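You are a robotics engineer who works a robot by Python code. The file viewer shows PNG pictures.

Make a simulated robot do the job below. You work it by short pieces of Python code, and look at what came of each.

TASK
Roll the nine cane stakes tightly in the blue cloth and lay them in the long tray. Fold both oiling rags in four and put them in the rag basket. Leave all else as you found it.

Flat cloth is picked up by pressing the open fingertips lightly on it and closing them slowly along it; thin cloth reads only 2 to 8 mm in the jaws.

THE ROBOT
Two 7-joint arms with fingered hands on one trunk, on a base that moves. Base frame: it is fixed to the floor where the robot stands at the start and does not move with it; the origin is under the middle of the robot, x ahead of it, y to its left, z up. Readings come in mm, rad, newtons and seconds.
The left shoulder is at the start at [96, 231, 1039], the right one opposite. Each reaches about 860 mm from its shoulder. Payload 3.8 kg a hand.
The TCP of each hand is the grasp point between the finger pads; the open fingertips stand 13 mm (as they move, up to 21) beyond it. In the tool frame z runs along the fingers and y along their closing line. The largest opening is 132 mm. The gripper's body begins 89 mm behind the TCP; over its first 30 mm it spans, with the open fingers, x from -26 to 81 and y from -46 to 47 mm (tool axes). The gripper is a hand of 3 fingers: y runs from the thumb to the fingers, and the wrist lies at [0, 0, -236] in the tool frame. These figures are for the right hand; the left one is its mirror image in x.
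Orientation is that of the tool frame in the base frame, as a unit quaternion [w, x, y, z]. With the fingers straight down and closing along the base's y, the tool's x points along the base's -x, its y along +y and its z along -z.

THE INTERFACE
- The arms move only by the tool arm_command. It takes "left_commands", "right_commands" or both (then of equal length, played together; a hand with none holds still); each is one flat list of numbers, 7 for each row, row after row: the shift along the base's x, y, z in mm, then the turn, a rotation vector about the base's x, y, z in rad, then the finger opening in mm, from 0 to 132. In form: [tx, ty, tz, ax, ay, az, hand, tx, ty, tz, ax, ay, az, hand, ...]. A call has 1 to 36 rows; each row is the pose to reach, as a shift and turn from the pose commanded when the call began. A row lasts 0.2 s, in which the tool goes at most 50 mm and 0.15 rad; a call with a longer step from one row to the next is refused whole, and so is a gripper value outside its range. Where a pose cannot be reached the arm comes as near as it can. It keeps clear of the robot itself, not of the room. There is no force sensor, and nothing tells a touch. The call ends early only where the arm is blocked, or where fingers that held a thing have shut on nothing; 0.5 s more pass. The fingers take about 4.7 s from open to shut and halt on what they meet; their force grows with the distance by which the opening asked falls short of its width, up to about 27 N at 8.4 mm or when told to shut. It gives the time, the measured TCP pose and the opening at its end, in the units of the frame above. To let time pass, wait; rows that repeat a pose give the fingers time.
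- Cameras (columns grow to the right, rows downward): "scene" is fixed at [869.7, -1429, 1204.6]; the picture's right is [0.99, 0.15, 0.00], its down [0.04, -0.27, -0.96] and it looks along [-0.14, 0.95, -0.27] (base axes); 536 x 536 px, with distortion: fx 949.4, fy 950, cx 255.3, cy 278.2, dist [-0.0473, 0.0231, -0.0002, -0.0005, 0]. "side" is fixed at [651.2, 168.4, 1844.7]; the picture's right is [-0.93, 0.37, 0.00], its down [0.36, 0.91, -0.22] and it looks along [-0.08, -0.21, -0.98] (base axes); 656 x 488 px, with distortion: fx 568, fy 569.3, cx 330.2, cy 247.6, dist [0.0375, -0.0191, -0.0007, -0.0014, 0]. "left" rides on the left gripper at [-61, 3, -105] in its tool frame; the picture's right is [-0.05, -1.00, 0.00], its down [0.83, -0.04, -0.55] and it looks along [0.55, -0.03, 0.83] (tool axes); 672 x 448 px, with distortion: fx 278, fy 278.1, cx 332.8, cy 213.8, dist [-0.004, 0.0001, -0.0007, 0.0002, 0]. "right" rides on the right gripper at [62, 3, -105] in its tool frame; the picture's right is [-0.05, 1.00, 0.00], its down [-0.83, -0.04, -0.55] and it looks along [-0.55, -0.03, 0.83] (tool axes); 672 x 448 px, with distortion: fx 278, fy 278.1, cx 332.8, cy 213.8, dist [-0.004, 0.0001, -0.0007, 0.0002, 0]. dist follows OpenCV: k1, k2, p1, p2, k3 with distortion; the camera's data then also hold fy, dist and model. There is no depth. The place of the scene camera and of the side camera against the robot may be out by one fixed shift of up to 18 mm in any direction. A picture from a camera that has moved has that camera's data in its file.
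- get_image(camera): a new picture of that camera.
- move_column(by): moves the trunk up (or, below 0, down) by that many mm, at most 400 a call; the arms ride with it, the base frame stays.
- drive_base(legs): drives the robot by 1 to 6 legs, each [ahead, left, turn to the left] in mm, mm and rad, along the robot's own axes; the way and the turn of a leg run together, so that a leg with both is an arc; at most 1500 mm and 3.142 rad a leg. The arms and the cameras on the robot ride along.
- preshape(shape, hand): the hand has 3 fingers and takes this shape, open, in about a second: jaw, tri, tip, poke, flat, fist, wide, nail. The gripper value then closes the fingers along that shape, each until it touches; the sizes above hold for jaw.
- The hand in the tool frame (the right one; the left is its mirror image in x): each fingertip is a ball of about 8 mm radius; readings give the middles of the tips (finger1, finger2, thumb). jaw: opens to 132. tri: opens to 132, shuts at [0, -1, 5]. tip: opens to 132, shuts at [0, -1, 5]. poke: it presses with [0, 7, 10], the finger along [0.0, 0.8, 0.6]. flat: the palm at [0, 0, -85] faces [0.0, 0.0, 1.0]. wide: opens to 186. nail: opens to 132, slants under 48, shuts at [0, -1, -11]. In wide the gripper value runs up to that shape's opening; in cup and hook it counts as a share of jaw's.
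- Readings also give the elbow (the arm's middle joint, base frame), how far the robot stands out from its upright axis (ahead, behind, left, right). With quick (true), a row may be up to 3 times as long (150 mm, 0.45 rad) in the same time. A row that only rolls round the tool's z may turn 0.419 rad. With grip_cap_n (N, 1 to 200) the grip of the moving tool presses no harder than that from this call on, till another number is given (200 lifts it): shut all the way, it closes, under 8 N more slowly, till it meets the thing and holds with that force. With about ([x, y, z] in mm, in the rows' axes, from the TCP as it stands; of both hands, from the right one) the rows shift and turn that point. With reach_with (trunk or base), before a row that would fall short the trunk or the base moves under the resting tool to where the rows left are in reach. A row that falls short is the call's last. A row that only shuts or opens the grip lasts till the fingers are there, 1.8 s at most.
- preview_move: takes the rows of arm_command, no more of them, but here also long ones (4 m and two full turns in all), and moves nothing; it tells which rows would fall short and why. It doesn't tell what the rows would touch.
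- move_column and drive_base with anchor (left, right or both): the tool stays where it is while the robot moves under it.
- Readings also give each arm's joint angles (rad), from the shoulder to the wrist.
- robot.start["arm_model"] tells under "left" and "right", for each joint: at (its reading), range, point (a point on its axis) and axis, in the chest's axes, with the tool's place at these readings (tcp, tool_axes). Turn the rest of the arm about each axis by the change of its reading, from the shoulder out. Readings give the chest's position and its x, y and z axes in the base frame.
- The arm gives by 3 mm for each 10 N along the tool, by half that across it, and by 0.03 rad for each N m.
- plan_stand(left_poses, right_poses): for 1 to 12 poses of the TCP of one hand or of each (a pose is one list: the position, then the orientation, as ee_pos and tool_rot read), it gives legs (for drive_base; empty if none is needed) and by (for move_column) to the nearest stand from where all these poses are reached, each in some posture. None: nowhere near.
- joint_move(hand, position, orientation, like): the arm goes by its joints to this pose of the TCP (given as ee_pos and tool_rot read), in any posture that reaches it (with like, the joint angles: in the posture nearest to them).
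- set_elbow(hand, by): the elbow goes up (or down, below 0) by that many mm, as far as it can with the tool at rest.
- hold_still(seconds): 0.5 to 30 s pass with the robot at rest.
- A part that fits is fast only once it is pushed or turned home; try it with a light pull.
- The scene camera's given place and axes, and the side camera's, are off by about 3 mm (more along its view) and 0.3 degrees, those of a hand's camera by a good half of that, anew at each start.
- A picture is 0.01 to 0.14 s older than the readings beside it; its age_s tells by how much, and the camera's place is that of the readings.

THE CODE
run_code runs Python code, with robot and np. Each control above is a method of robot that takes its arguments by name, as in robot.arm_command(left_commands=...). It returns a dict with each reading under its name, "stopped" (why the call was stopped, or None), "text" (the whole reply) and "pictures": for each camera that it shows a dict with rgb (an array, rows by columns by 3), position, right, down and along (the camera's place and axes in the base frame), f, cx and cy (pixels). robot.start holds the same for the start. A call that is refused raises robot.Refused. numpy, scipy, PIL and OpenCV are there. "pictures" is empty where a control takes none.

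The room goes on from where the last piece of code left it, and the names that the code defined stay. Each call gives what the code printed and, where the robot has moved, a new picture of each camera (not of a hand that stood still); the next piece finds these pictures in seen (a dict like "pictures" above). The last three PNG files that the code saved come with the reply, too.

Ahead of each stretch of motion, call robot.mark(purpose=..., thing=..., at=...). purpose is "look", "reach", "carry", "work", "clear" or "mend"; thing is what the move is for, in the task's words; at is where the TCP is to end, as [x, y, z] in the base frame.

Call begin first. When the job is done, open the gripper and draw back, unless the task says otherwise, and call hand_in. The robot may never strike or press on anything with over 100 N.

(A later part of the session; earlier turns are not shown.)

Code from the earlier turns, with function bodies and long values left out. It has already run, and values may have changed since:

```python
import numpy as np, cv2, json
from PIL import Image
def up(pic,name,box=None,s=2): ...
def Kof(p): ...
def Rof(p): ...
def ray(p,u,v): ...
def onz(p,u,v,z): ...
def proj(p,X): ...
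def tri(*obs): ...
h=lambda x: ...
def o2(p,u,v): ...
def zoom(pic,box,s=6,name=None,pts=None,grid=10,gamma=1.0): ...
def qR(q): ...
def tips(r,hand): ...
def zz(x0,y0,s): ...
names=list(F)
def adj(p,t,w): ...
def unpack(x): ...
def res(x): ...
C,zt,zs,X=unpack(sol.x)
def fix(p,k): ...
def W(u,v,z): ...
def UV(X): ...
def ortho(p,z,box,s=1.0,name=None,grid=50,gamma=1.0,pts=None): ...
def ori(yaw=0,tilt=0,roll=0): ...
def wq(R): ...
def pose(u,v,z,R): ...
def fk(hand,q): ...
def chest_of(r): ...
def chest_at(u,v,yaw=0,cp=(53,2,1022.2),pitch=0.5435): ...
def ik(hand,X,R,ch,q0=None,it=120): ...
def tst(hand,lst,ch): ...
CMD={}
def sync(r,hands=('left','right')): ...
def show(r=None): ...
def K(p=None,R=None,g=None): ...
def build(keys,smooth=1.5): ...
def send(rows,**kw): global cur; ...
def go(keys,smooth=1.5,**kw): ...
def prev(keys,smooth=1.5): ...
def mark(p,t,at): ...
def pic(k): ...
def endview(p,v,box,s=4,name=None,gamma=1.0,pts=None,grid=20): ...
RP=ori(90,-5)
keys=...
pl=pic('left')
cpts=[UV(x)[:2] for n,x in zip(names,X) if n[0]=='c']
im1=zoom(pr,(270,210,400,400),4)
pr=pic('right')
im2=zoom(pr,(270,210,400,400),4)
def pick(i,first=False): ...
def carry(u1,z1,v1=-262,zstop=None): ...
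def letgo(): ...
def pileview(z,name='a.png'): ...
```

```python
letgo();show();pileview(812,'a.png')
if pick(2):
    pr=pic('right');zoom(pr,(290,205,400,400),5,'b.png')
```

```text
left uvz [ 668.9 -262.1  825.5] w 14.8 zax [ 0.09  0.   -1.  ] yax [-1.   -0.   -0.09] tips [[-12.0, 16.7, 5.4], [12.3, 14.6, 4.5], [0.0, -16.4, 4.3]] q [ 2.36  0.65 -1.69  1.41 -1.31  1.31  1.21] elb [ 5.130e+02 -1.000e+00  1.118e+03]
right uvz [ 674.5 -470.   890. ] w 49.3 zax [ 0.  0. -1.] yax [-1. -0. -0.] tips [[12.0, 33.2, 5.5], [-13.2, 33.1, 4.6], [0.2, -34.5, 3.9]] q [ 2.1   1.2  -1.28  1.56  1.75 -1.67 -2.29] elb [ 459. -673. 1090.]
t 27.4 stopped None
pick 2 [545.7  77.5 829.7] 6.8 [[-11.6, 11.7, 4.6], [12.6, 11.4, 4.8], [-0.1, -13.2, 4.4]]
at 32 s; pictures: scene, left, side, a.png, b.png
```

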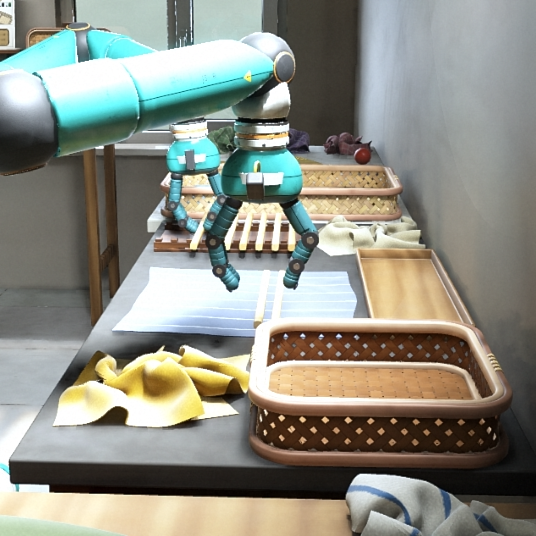

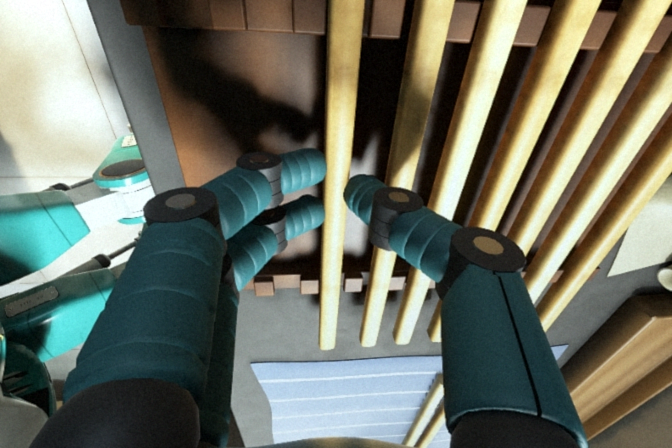

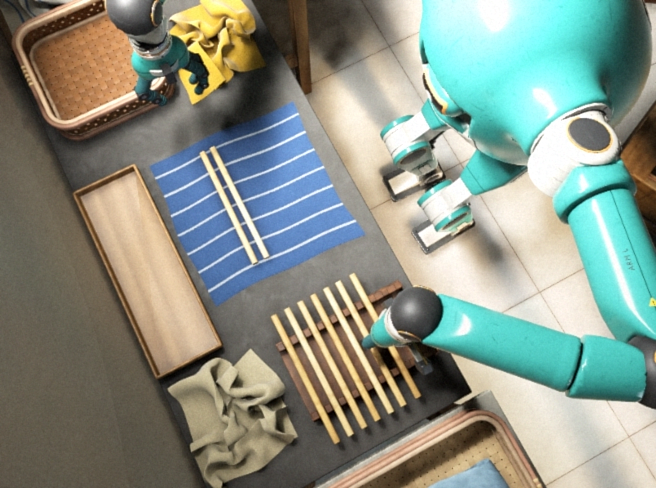

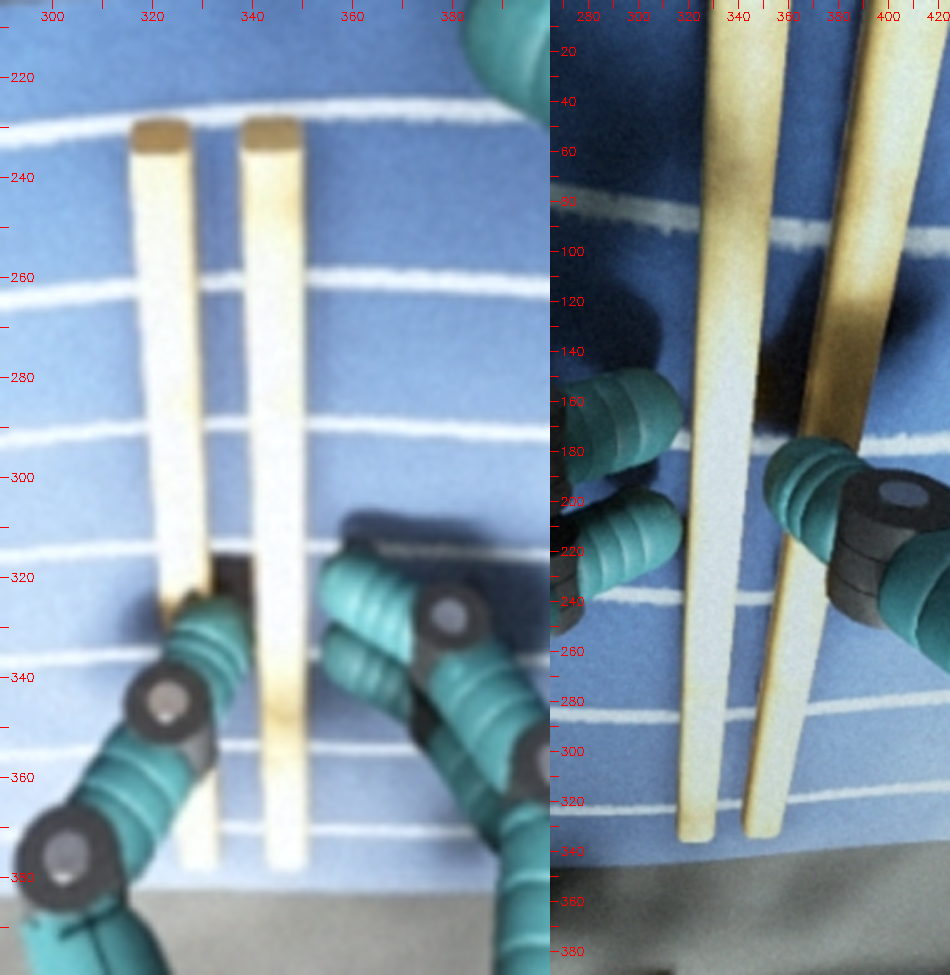

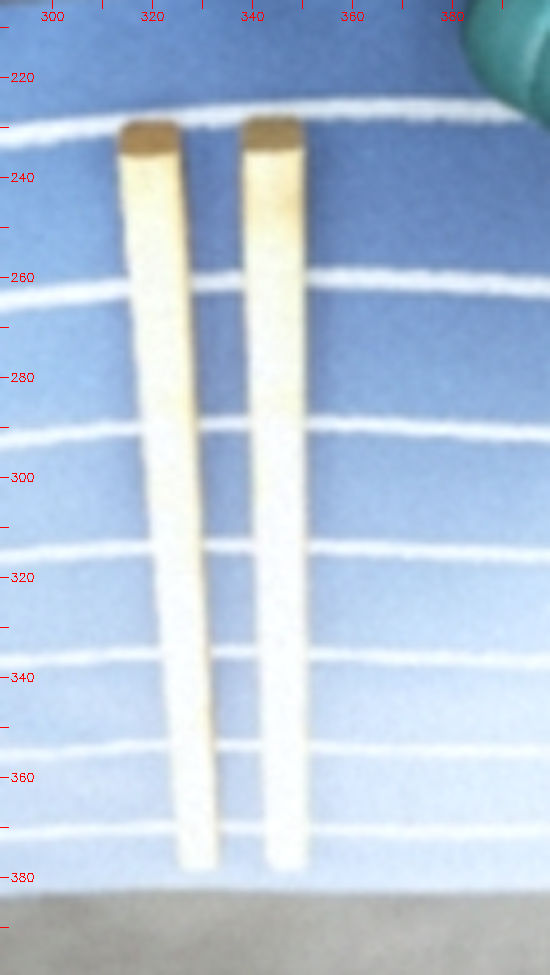

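```python
carry(680.6,829.5);pileview(812,'a.png')
```

```text
STOPPED stopped in row 6 (left hand): the held thing left the tool; the commanded pose is now the measured one clock: 33.5
left_ee_pos: [597.0, 18.4, 862.1]
left_tool_rot: [-0.035, 0.744, -0.667, 0.028]
left_width: 0.0
left_shape: jaw
left_fingertips: [[-11.9, 4.1, 4.4], [11.9, 3.3, 5.6], [0.1, -5.3, 2.6]]
left_joint angles: [2.421, 1.365, -1.749, 2.018, -1.346, 1.335, 1.1]
left_elbow: [387.9, 241.1, 1147.9]
right_ee_pos: [720.4, -395.3, 890.1]
right_tool_rot: [0.0, 0.744, -0.668, 0.0]
right_width: 49.3
right_shape: jaw
right_fingertips: [[12.0, 33.2, 5.5], [-13.2, 33.1, 4.6], [0.2, -34.5, 3.9]]
right_joint angles: [2.105, 1.203, -1.285, 1.564, 1.754, -1.674, -2.29]
right_elbow: [528.0, -620.9, 1090.0]
at [595.6 -45.1 862.1] 0.0
at 33 s; pictures: scene, left, side, a.png
```

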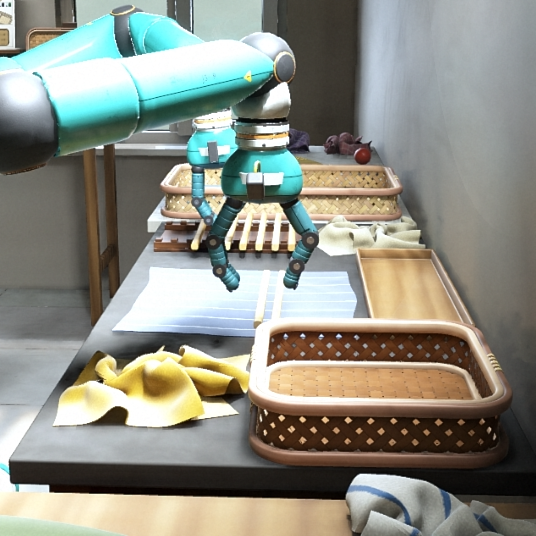

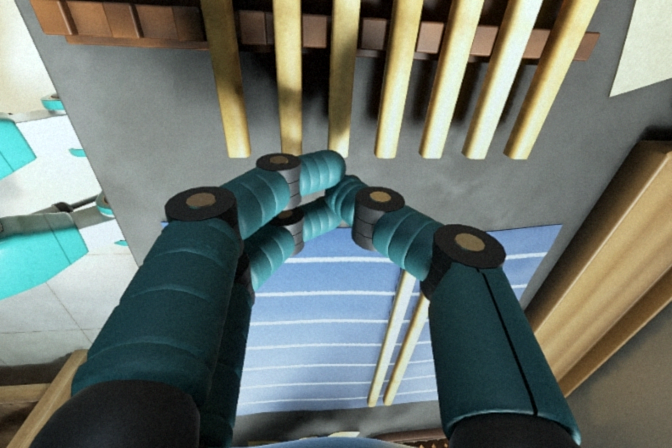

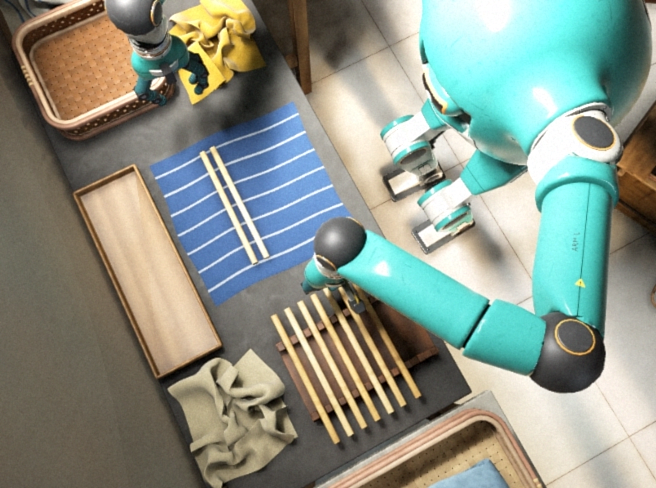

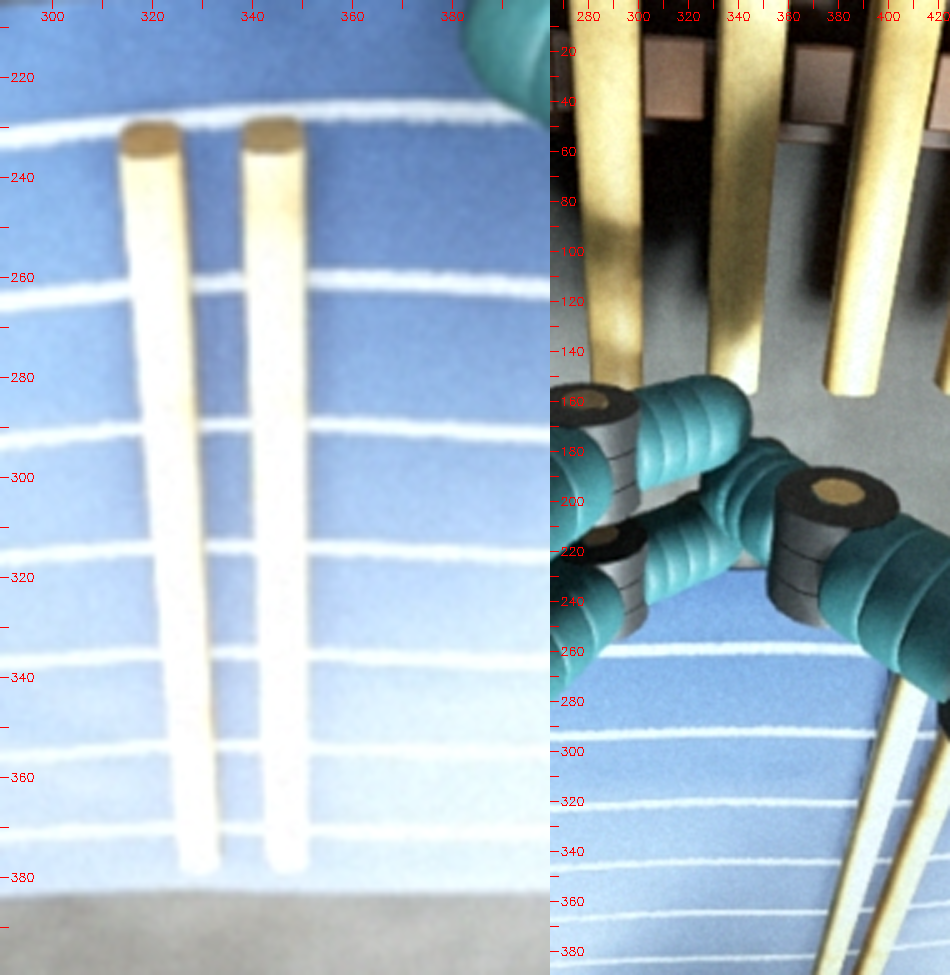

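```python
pl=pic('left');ps=pic('side')
pts=[(497.5+26*i,v) for i in range(9) for v in(-45.3,198)]
A=ortho(pl,823,(470,730,-70,40),4,pts=pts);B=ortho(ps,823,(470,730,-70,220),4,pts=pts)
Image.fromarray(np.hstack([B,A])).save('a.png')
```

```text
at 33 s; pictures: a.png
```

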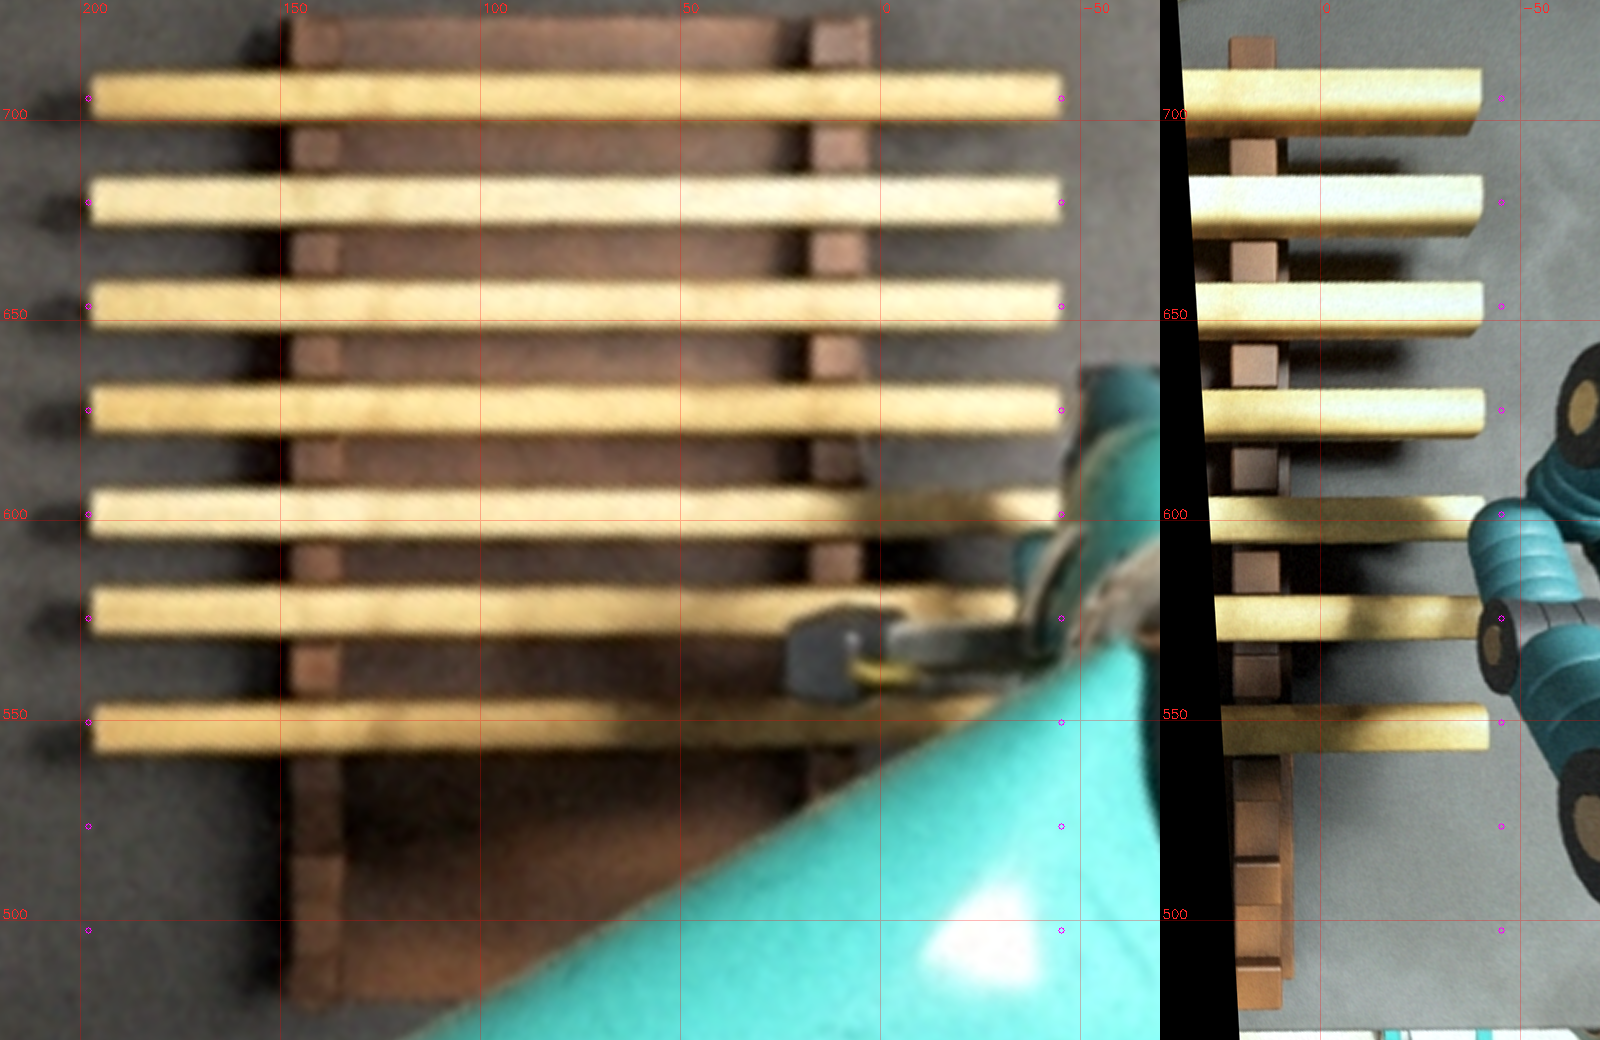

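```python
ZP=827.0
def pick(i,first=False,purpose='reach',up=18):
    u=493.5+26*i
    mark(purpose,'cane stake',(u,77.5,ZP))
    p=UV(CMD['left'][0])
    ks=[] if first else [dict(L=(p+[0,0,up],RP,15.5),v=16)]
    zc=max(864,p[2]+(0 if first else up+6))
    ks+=[dict(L=((u+0.15*(p[0]-u),15,zc),RP,15.5)),dict(L=((u,77.5,845),RP,15.5),v=32),dict(L=((u,77.5,836),RP,15.5),v=7),dict(L=((u,77.5,ZP),RP,15.5),v=5)]
    r=go(ks,smooth=1.2)
    if r['stopped']: return False
    r=go([dict(L=(None,None,0),n=1)],smooth=0,grip_cap_n=8)
    print('pick',i,UV(r['left_ee_pos']).round(1),r['left_width'],r['left_fingertips'])
    return r['left_width']>4
if pick(2,first=True,purpose='mend'):
    carry(680.6,829.5);pileview(812,'a.png')
```

```text
pick 2 [545.8  77.5 827.5] 8.3 [[-12.3, 12.0, 5.0], [11.5, 12.3, 4.7], [-0.1, -11.9, 4.3]]
at [ 681.4 -262.6  829.9] 7.2
at 40 s; pictures: scene, left, side, a.png
```

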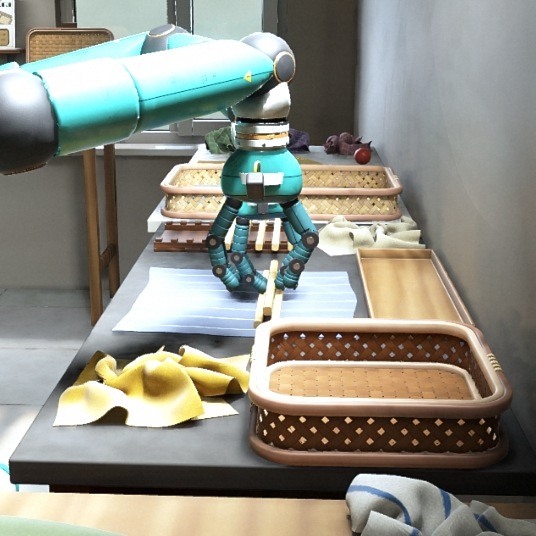

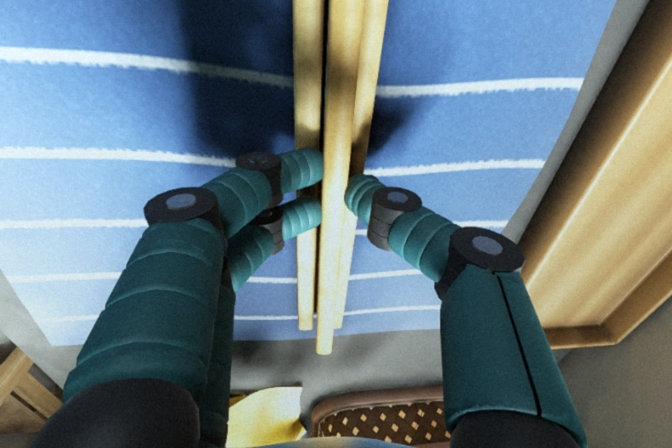

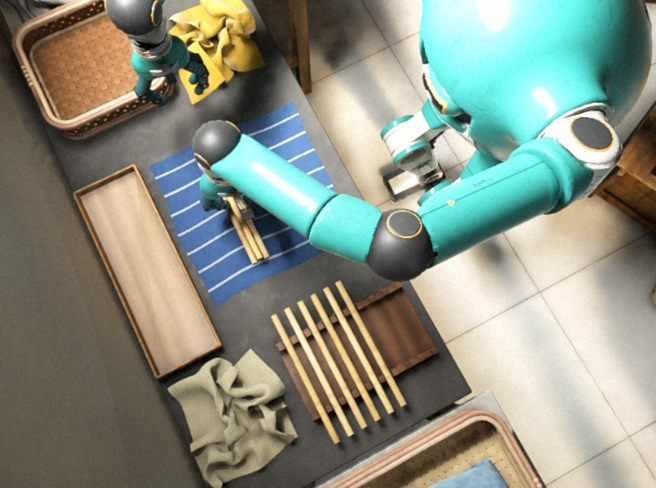

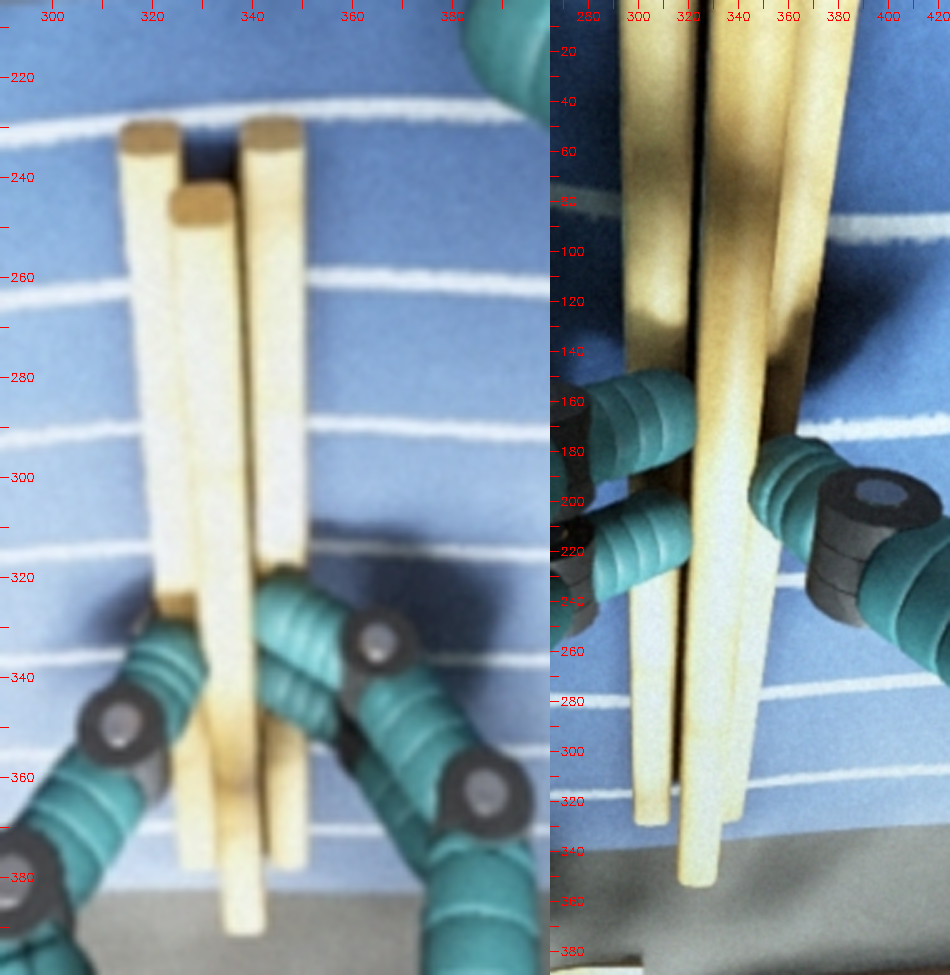

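```python
letgo();show();pileview(812,'a.png')
```

```text
left uvz [ 681.2 -262.6  829.8] w 13.7 zax [ 0.09  0.   -1.  ] yax [-1.    0.   -0.09] tips [[-12.1, 15.9, 5.7], [11.3, 14.7, 4.4], [-0.1, -15.2, 4.8]] q [ 2.36  0.64 -1.7   1.35 -1.29  1.32  1.16] elb [ 513.   -8. 1119.]
right uvz [ 674.6 -470.   889.8] w 49.3 zax [ 0.  0. -1.] yax [-1. -0. -0.] tips [[12.0, 33.2, 5.5], [-13.2, 33.1, 4.6], [0.2, -34.5, 3.9]] q [ 2.1   1.2  -1.28  1.56  1.75 -1.67 -2.29] elb [ 459. -673. 1090.]
t 41.3 stopped None
at 41 s; pictures: scene, left, side, a.png
```

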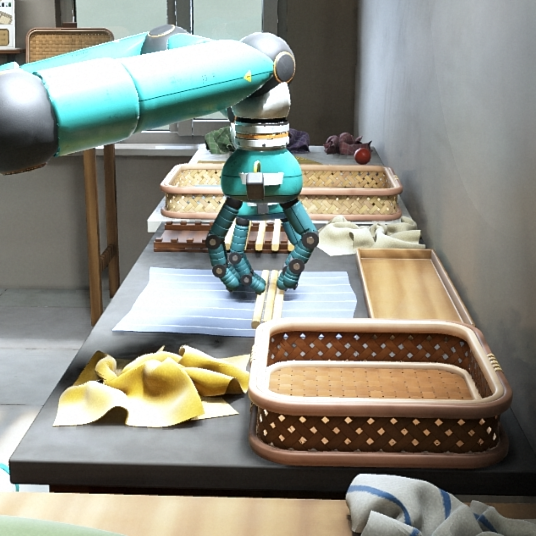

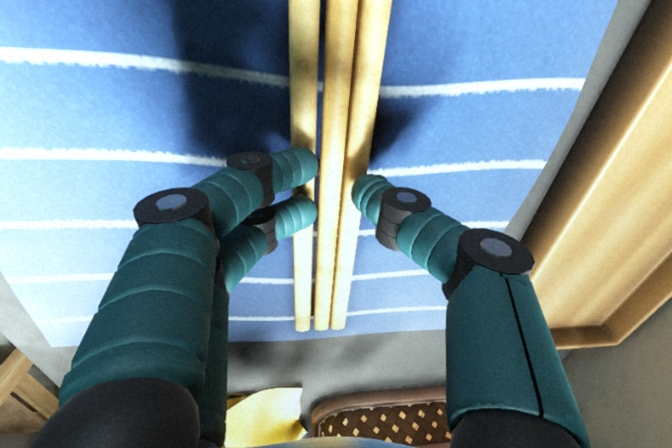

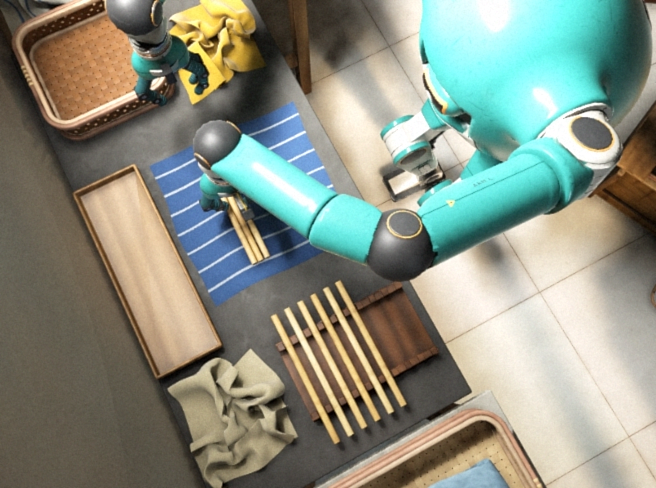

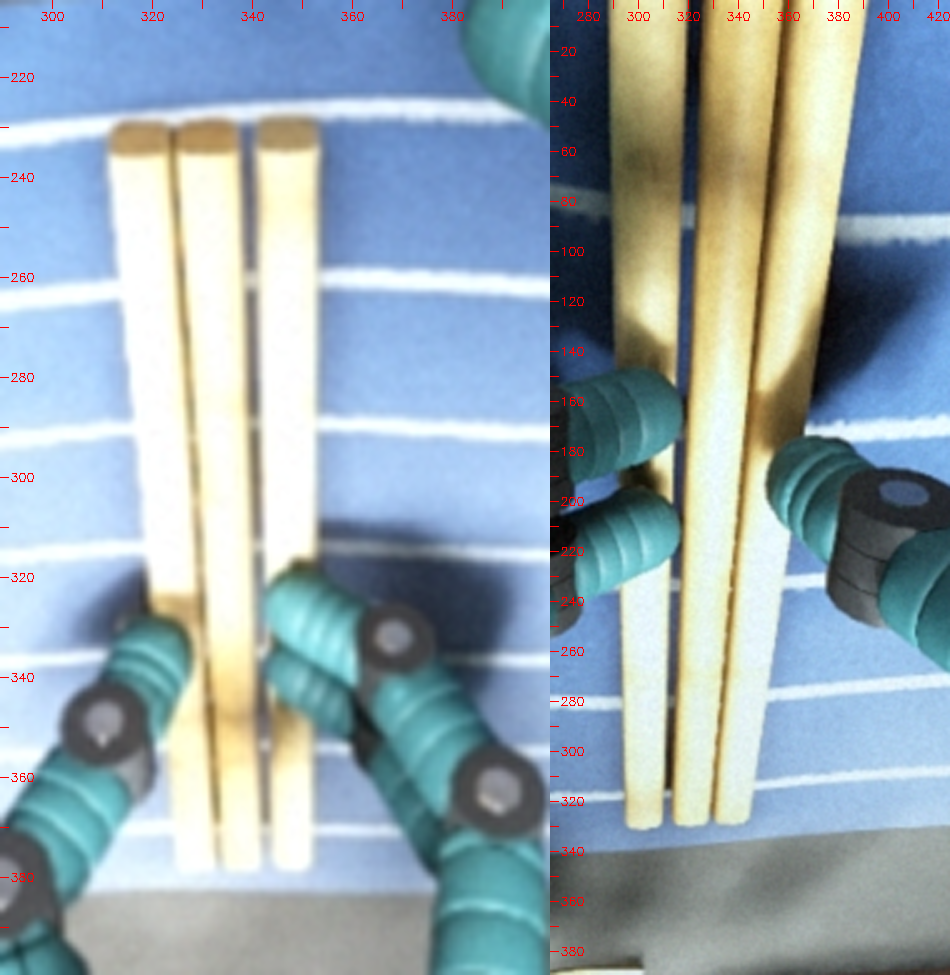

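```python
ZP=827.4
def pv(z,name='a.png'):
    pr=pic('right');pl=pic('left')
    A=ortho(pr,z,(645,715,-400,-120),5,grid=10);B=ortho(pl,z,(645,715,-400,-120),5,grid=10)
    Cc=zoom(pr,(300,215,370,285),5);D=endview(pic('scene'),-385,(640,720,795,865),5,grid=10)
    E=np.hstack([Cc,D,np.zeros((350,650,3),np.uint8)])
    Image.fromarray(np.vstack([A,B,E])).save(name)
if pick(3):
    pv(810,'b.png')
    carry(691.5,829.8);pv(826,'a.png')
```

```text
pick 3 [571.9  77.7 828. ] 7.9 [[-12.1, 12.1, 5.4], [11.3, 11.7, 4.7], [-0.1, -12.9, 4.5]]
at [ 691.8 -262.7  829.3] 7.9
at 49 s; pictures: scene, left, side, b.png, a.png
```

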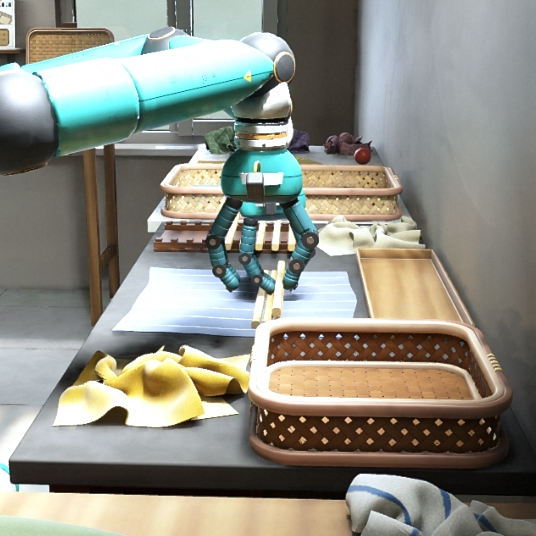

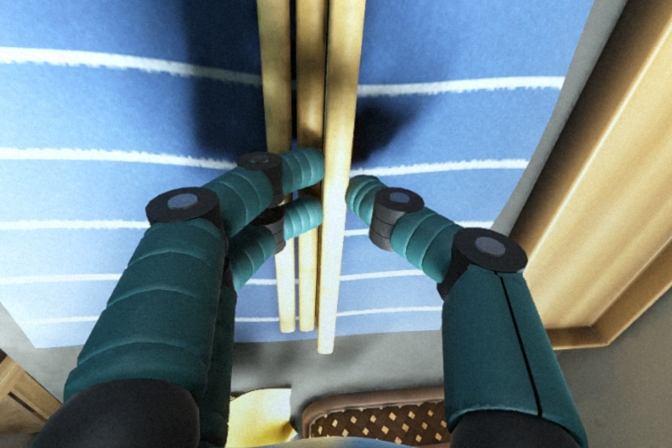

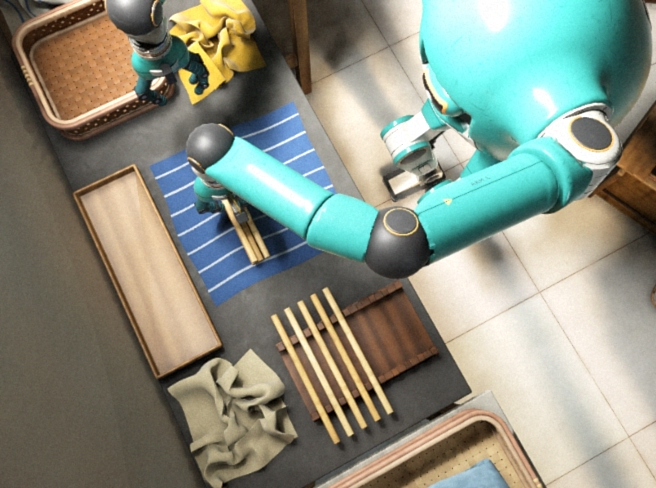

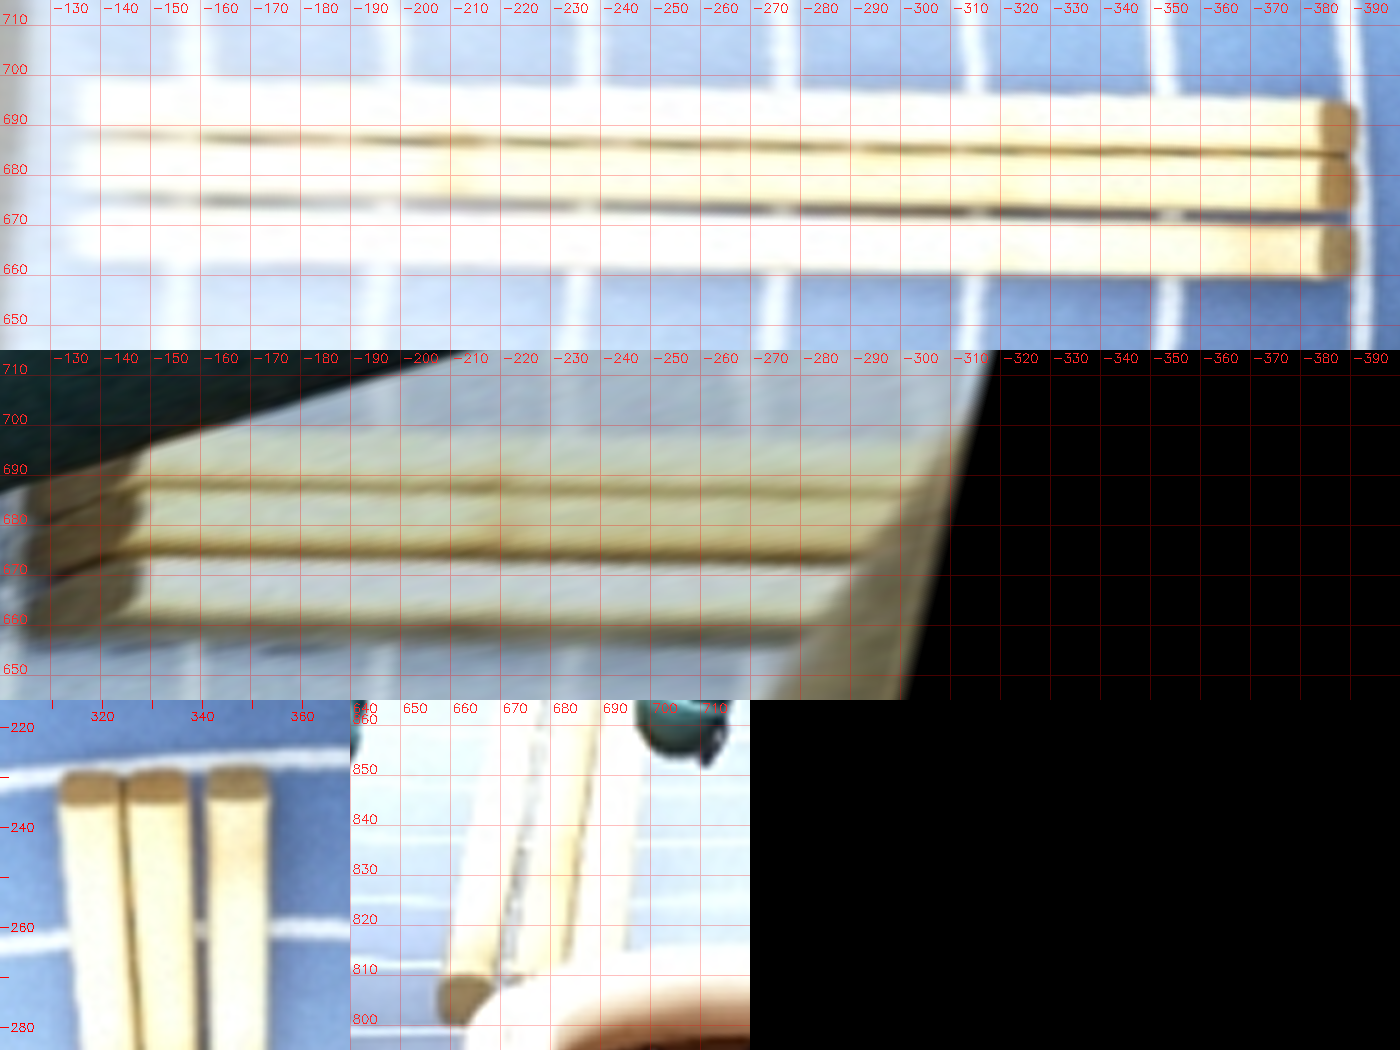

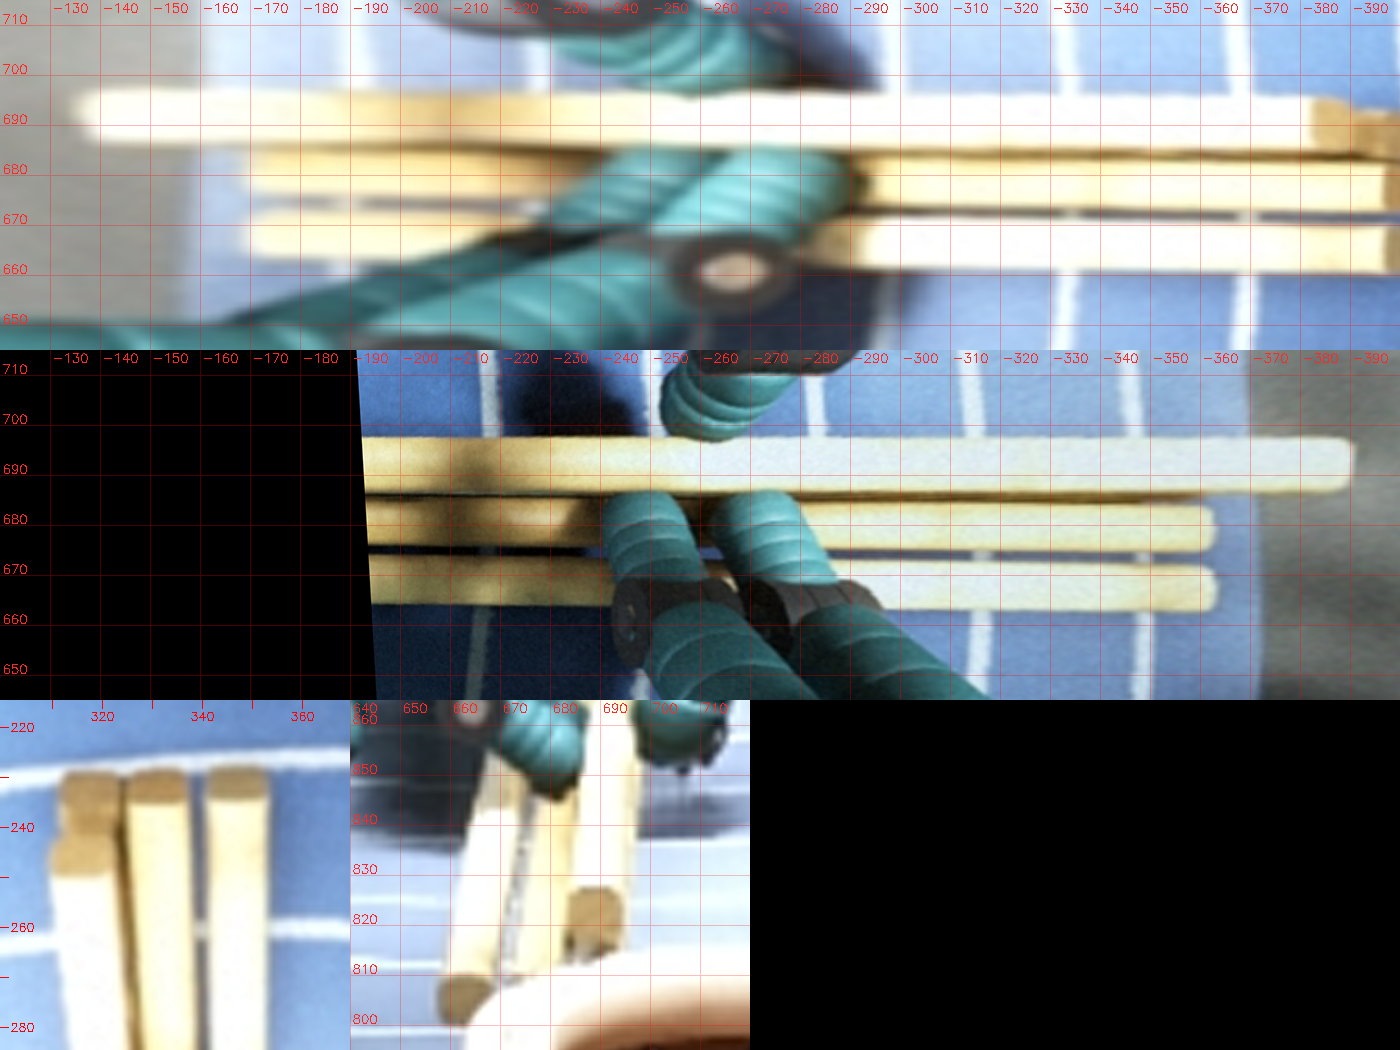

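```python
def carry(u1,z1,v1=-262,dyaw=-0.3):
    u=UV(CMD['left'][0])[0];R1=ori(90+dyaw,-5)
    mark('carry','cane stake',(u1,v1,z1))
    zc=max(862,z1+26)
    r=go([dict(L=((u,77.5,842),RP,0),v=8),dict(L=((u+0.06*(u1-u),55,zc),RP,0),v=30),dict(L=((u1-0.05*(u1-u),v1+30,zc),R1,0)),dict(L=((u1,v1,z1+14),R1,0),v=22),dict(L=((u1,v1,z1),R1,0),v=6)],smooth=1.2)
    print('at',UV(r['left_ee_pos']).round(1),r['left_width'])
    return not r['stopped']
letgo()
if pick(4):
    pv(821,'b.png')
```

```text
pick 4 [597.8  77.5 827.9] 6.8 [[-12.0, 11.5, 5.8], [12.3, 12.6, 4.7], [-0.8, -13.2, 4.1]]
at 55 s; pictures: scene, left, side, b.png
```

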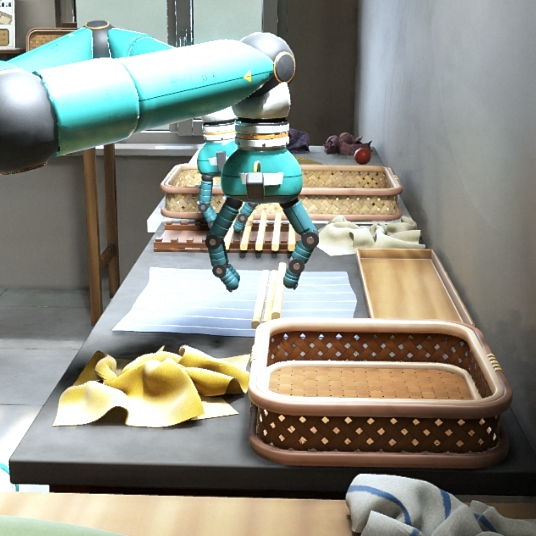

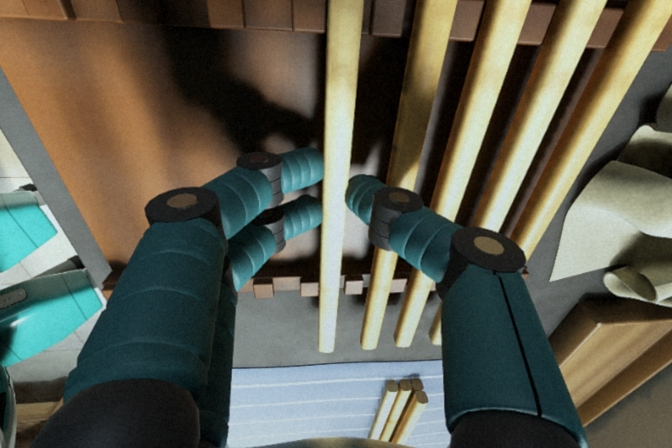

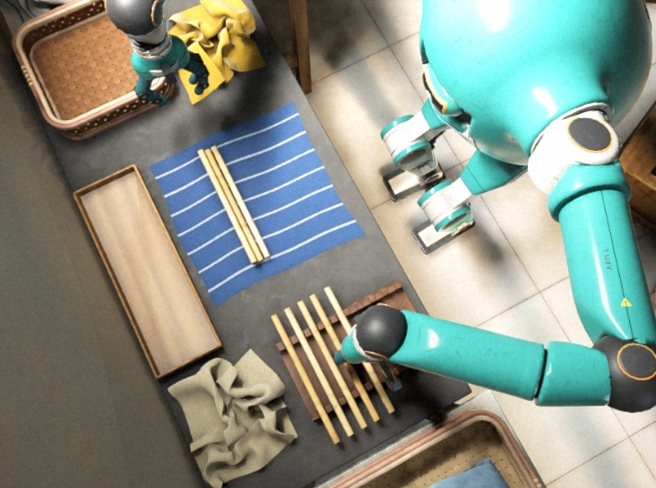

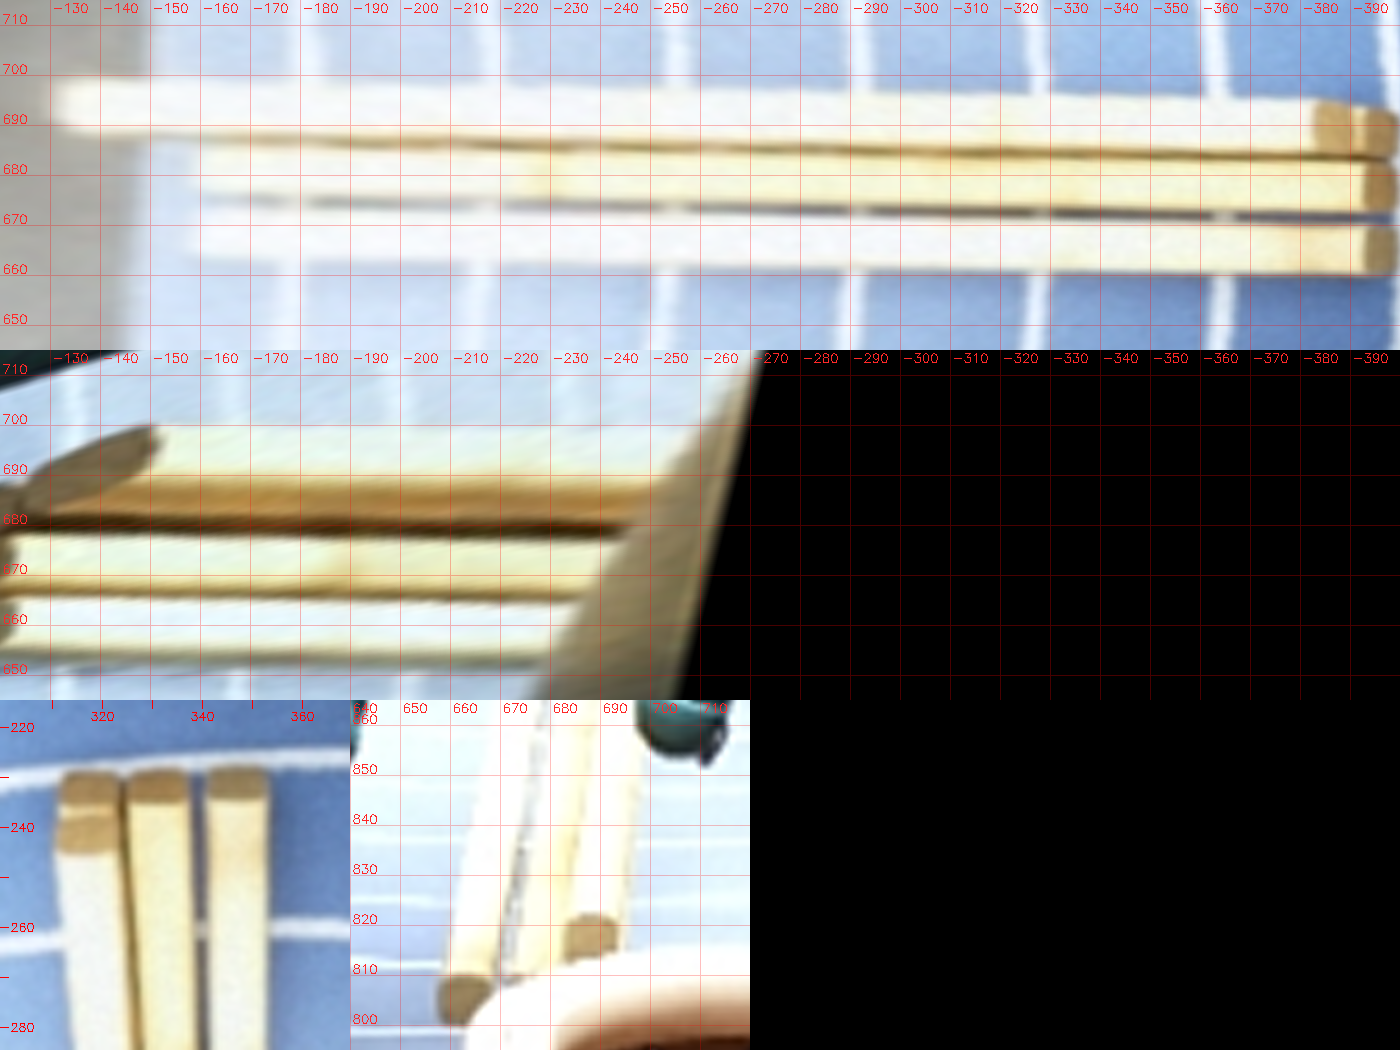

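```python
if carry(679.7,838.8,v1=-262.5,dyaw=-0.45): pv(835,'a.png')
```

```text
at [ 680.2 -262.9  839. ] 6.8
at 59 s; pictures: scene, left, side, a.png
```

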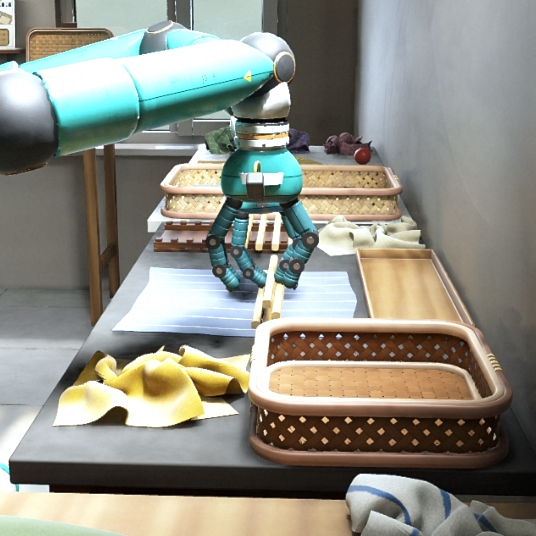

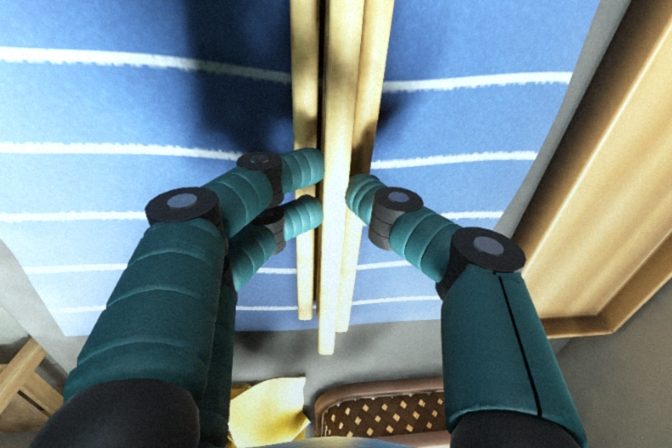

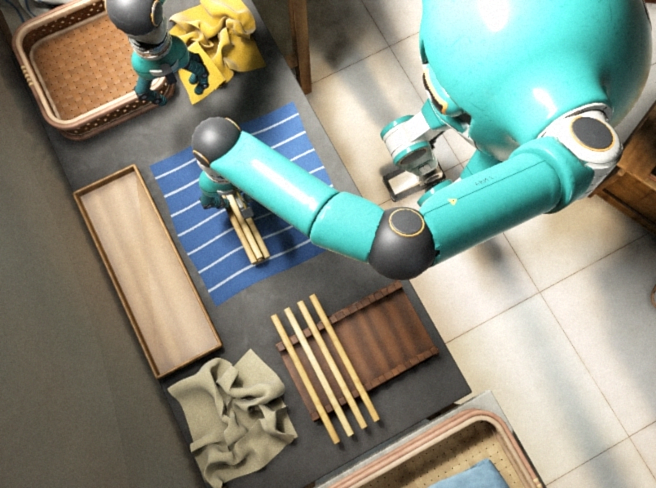

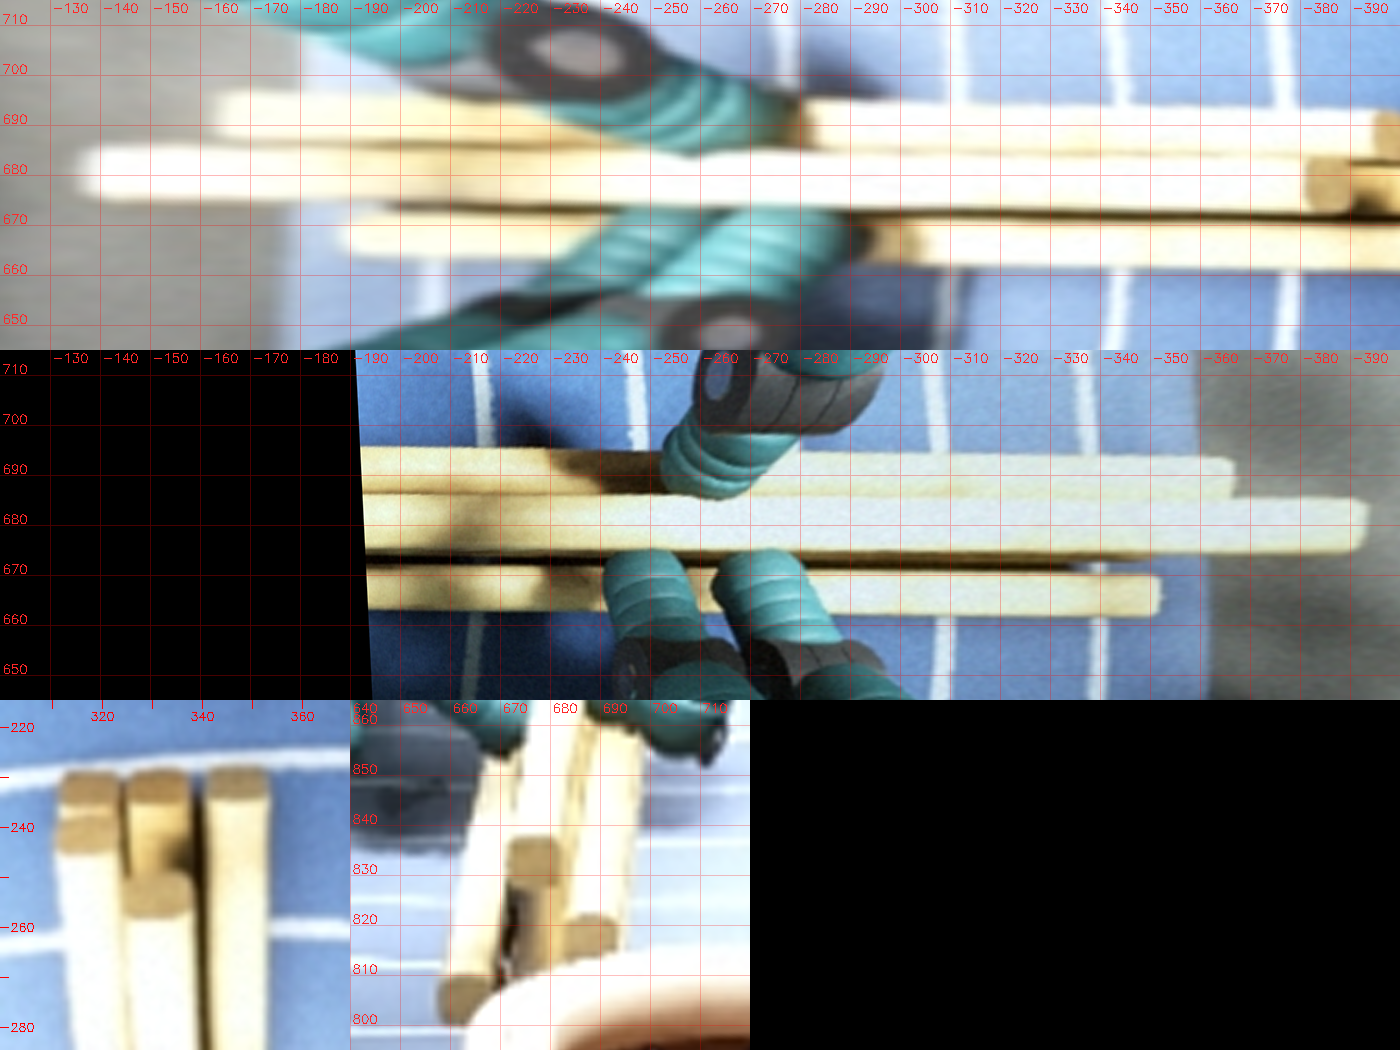

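```python
letgo()
if pick(5):
    pv(821,'b.png')
```

```text
pick 5 [624.   77.5 827.5] 7.9 [[-12.0, 11.9, 6.3], [11.9, 12.1, 5.1], [-0.4, -12.8, 4.1]]
at 64 s; pictures: scene, left, side, b.png
```

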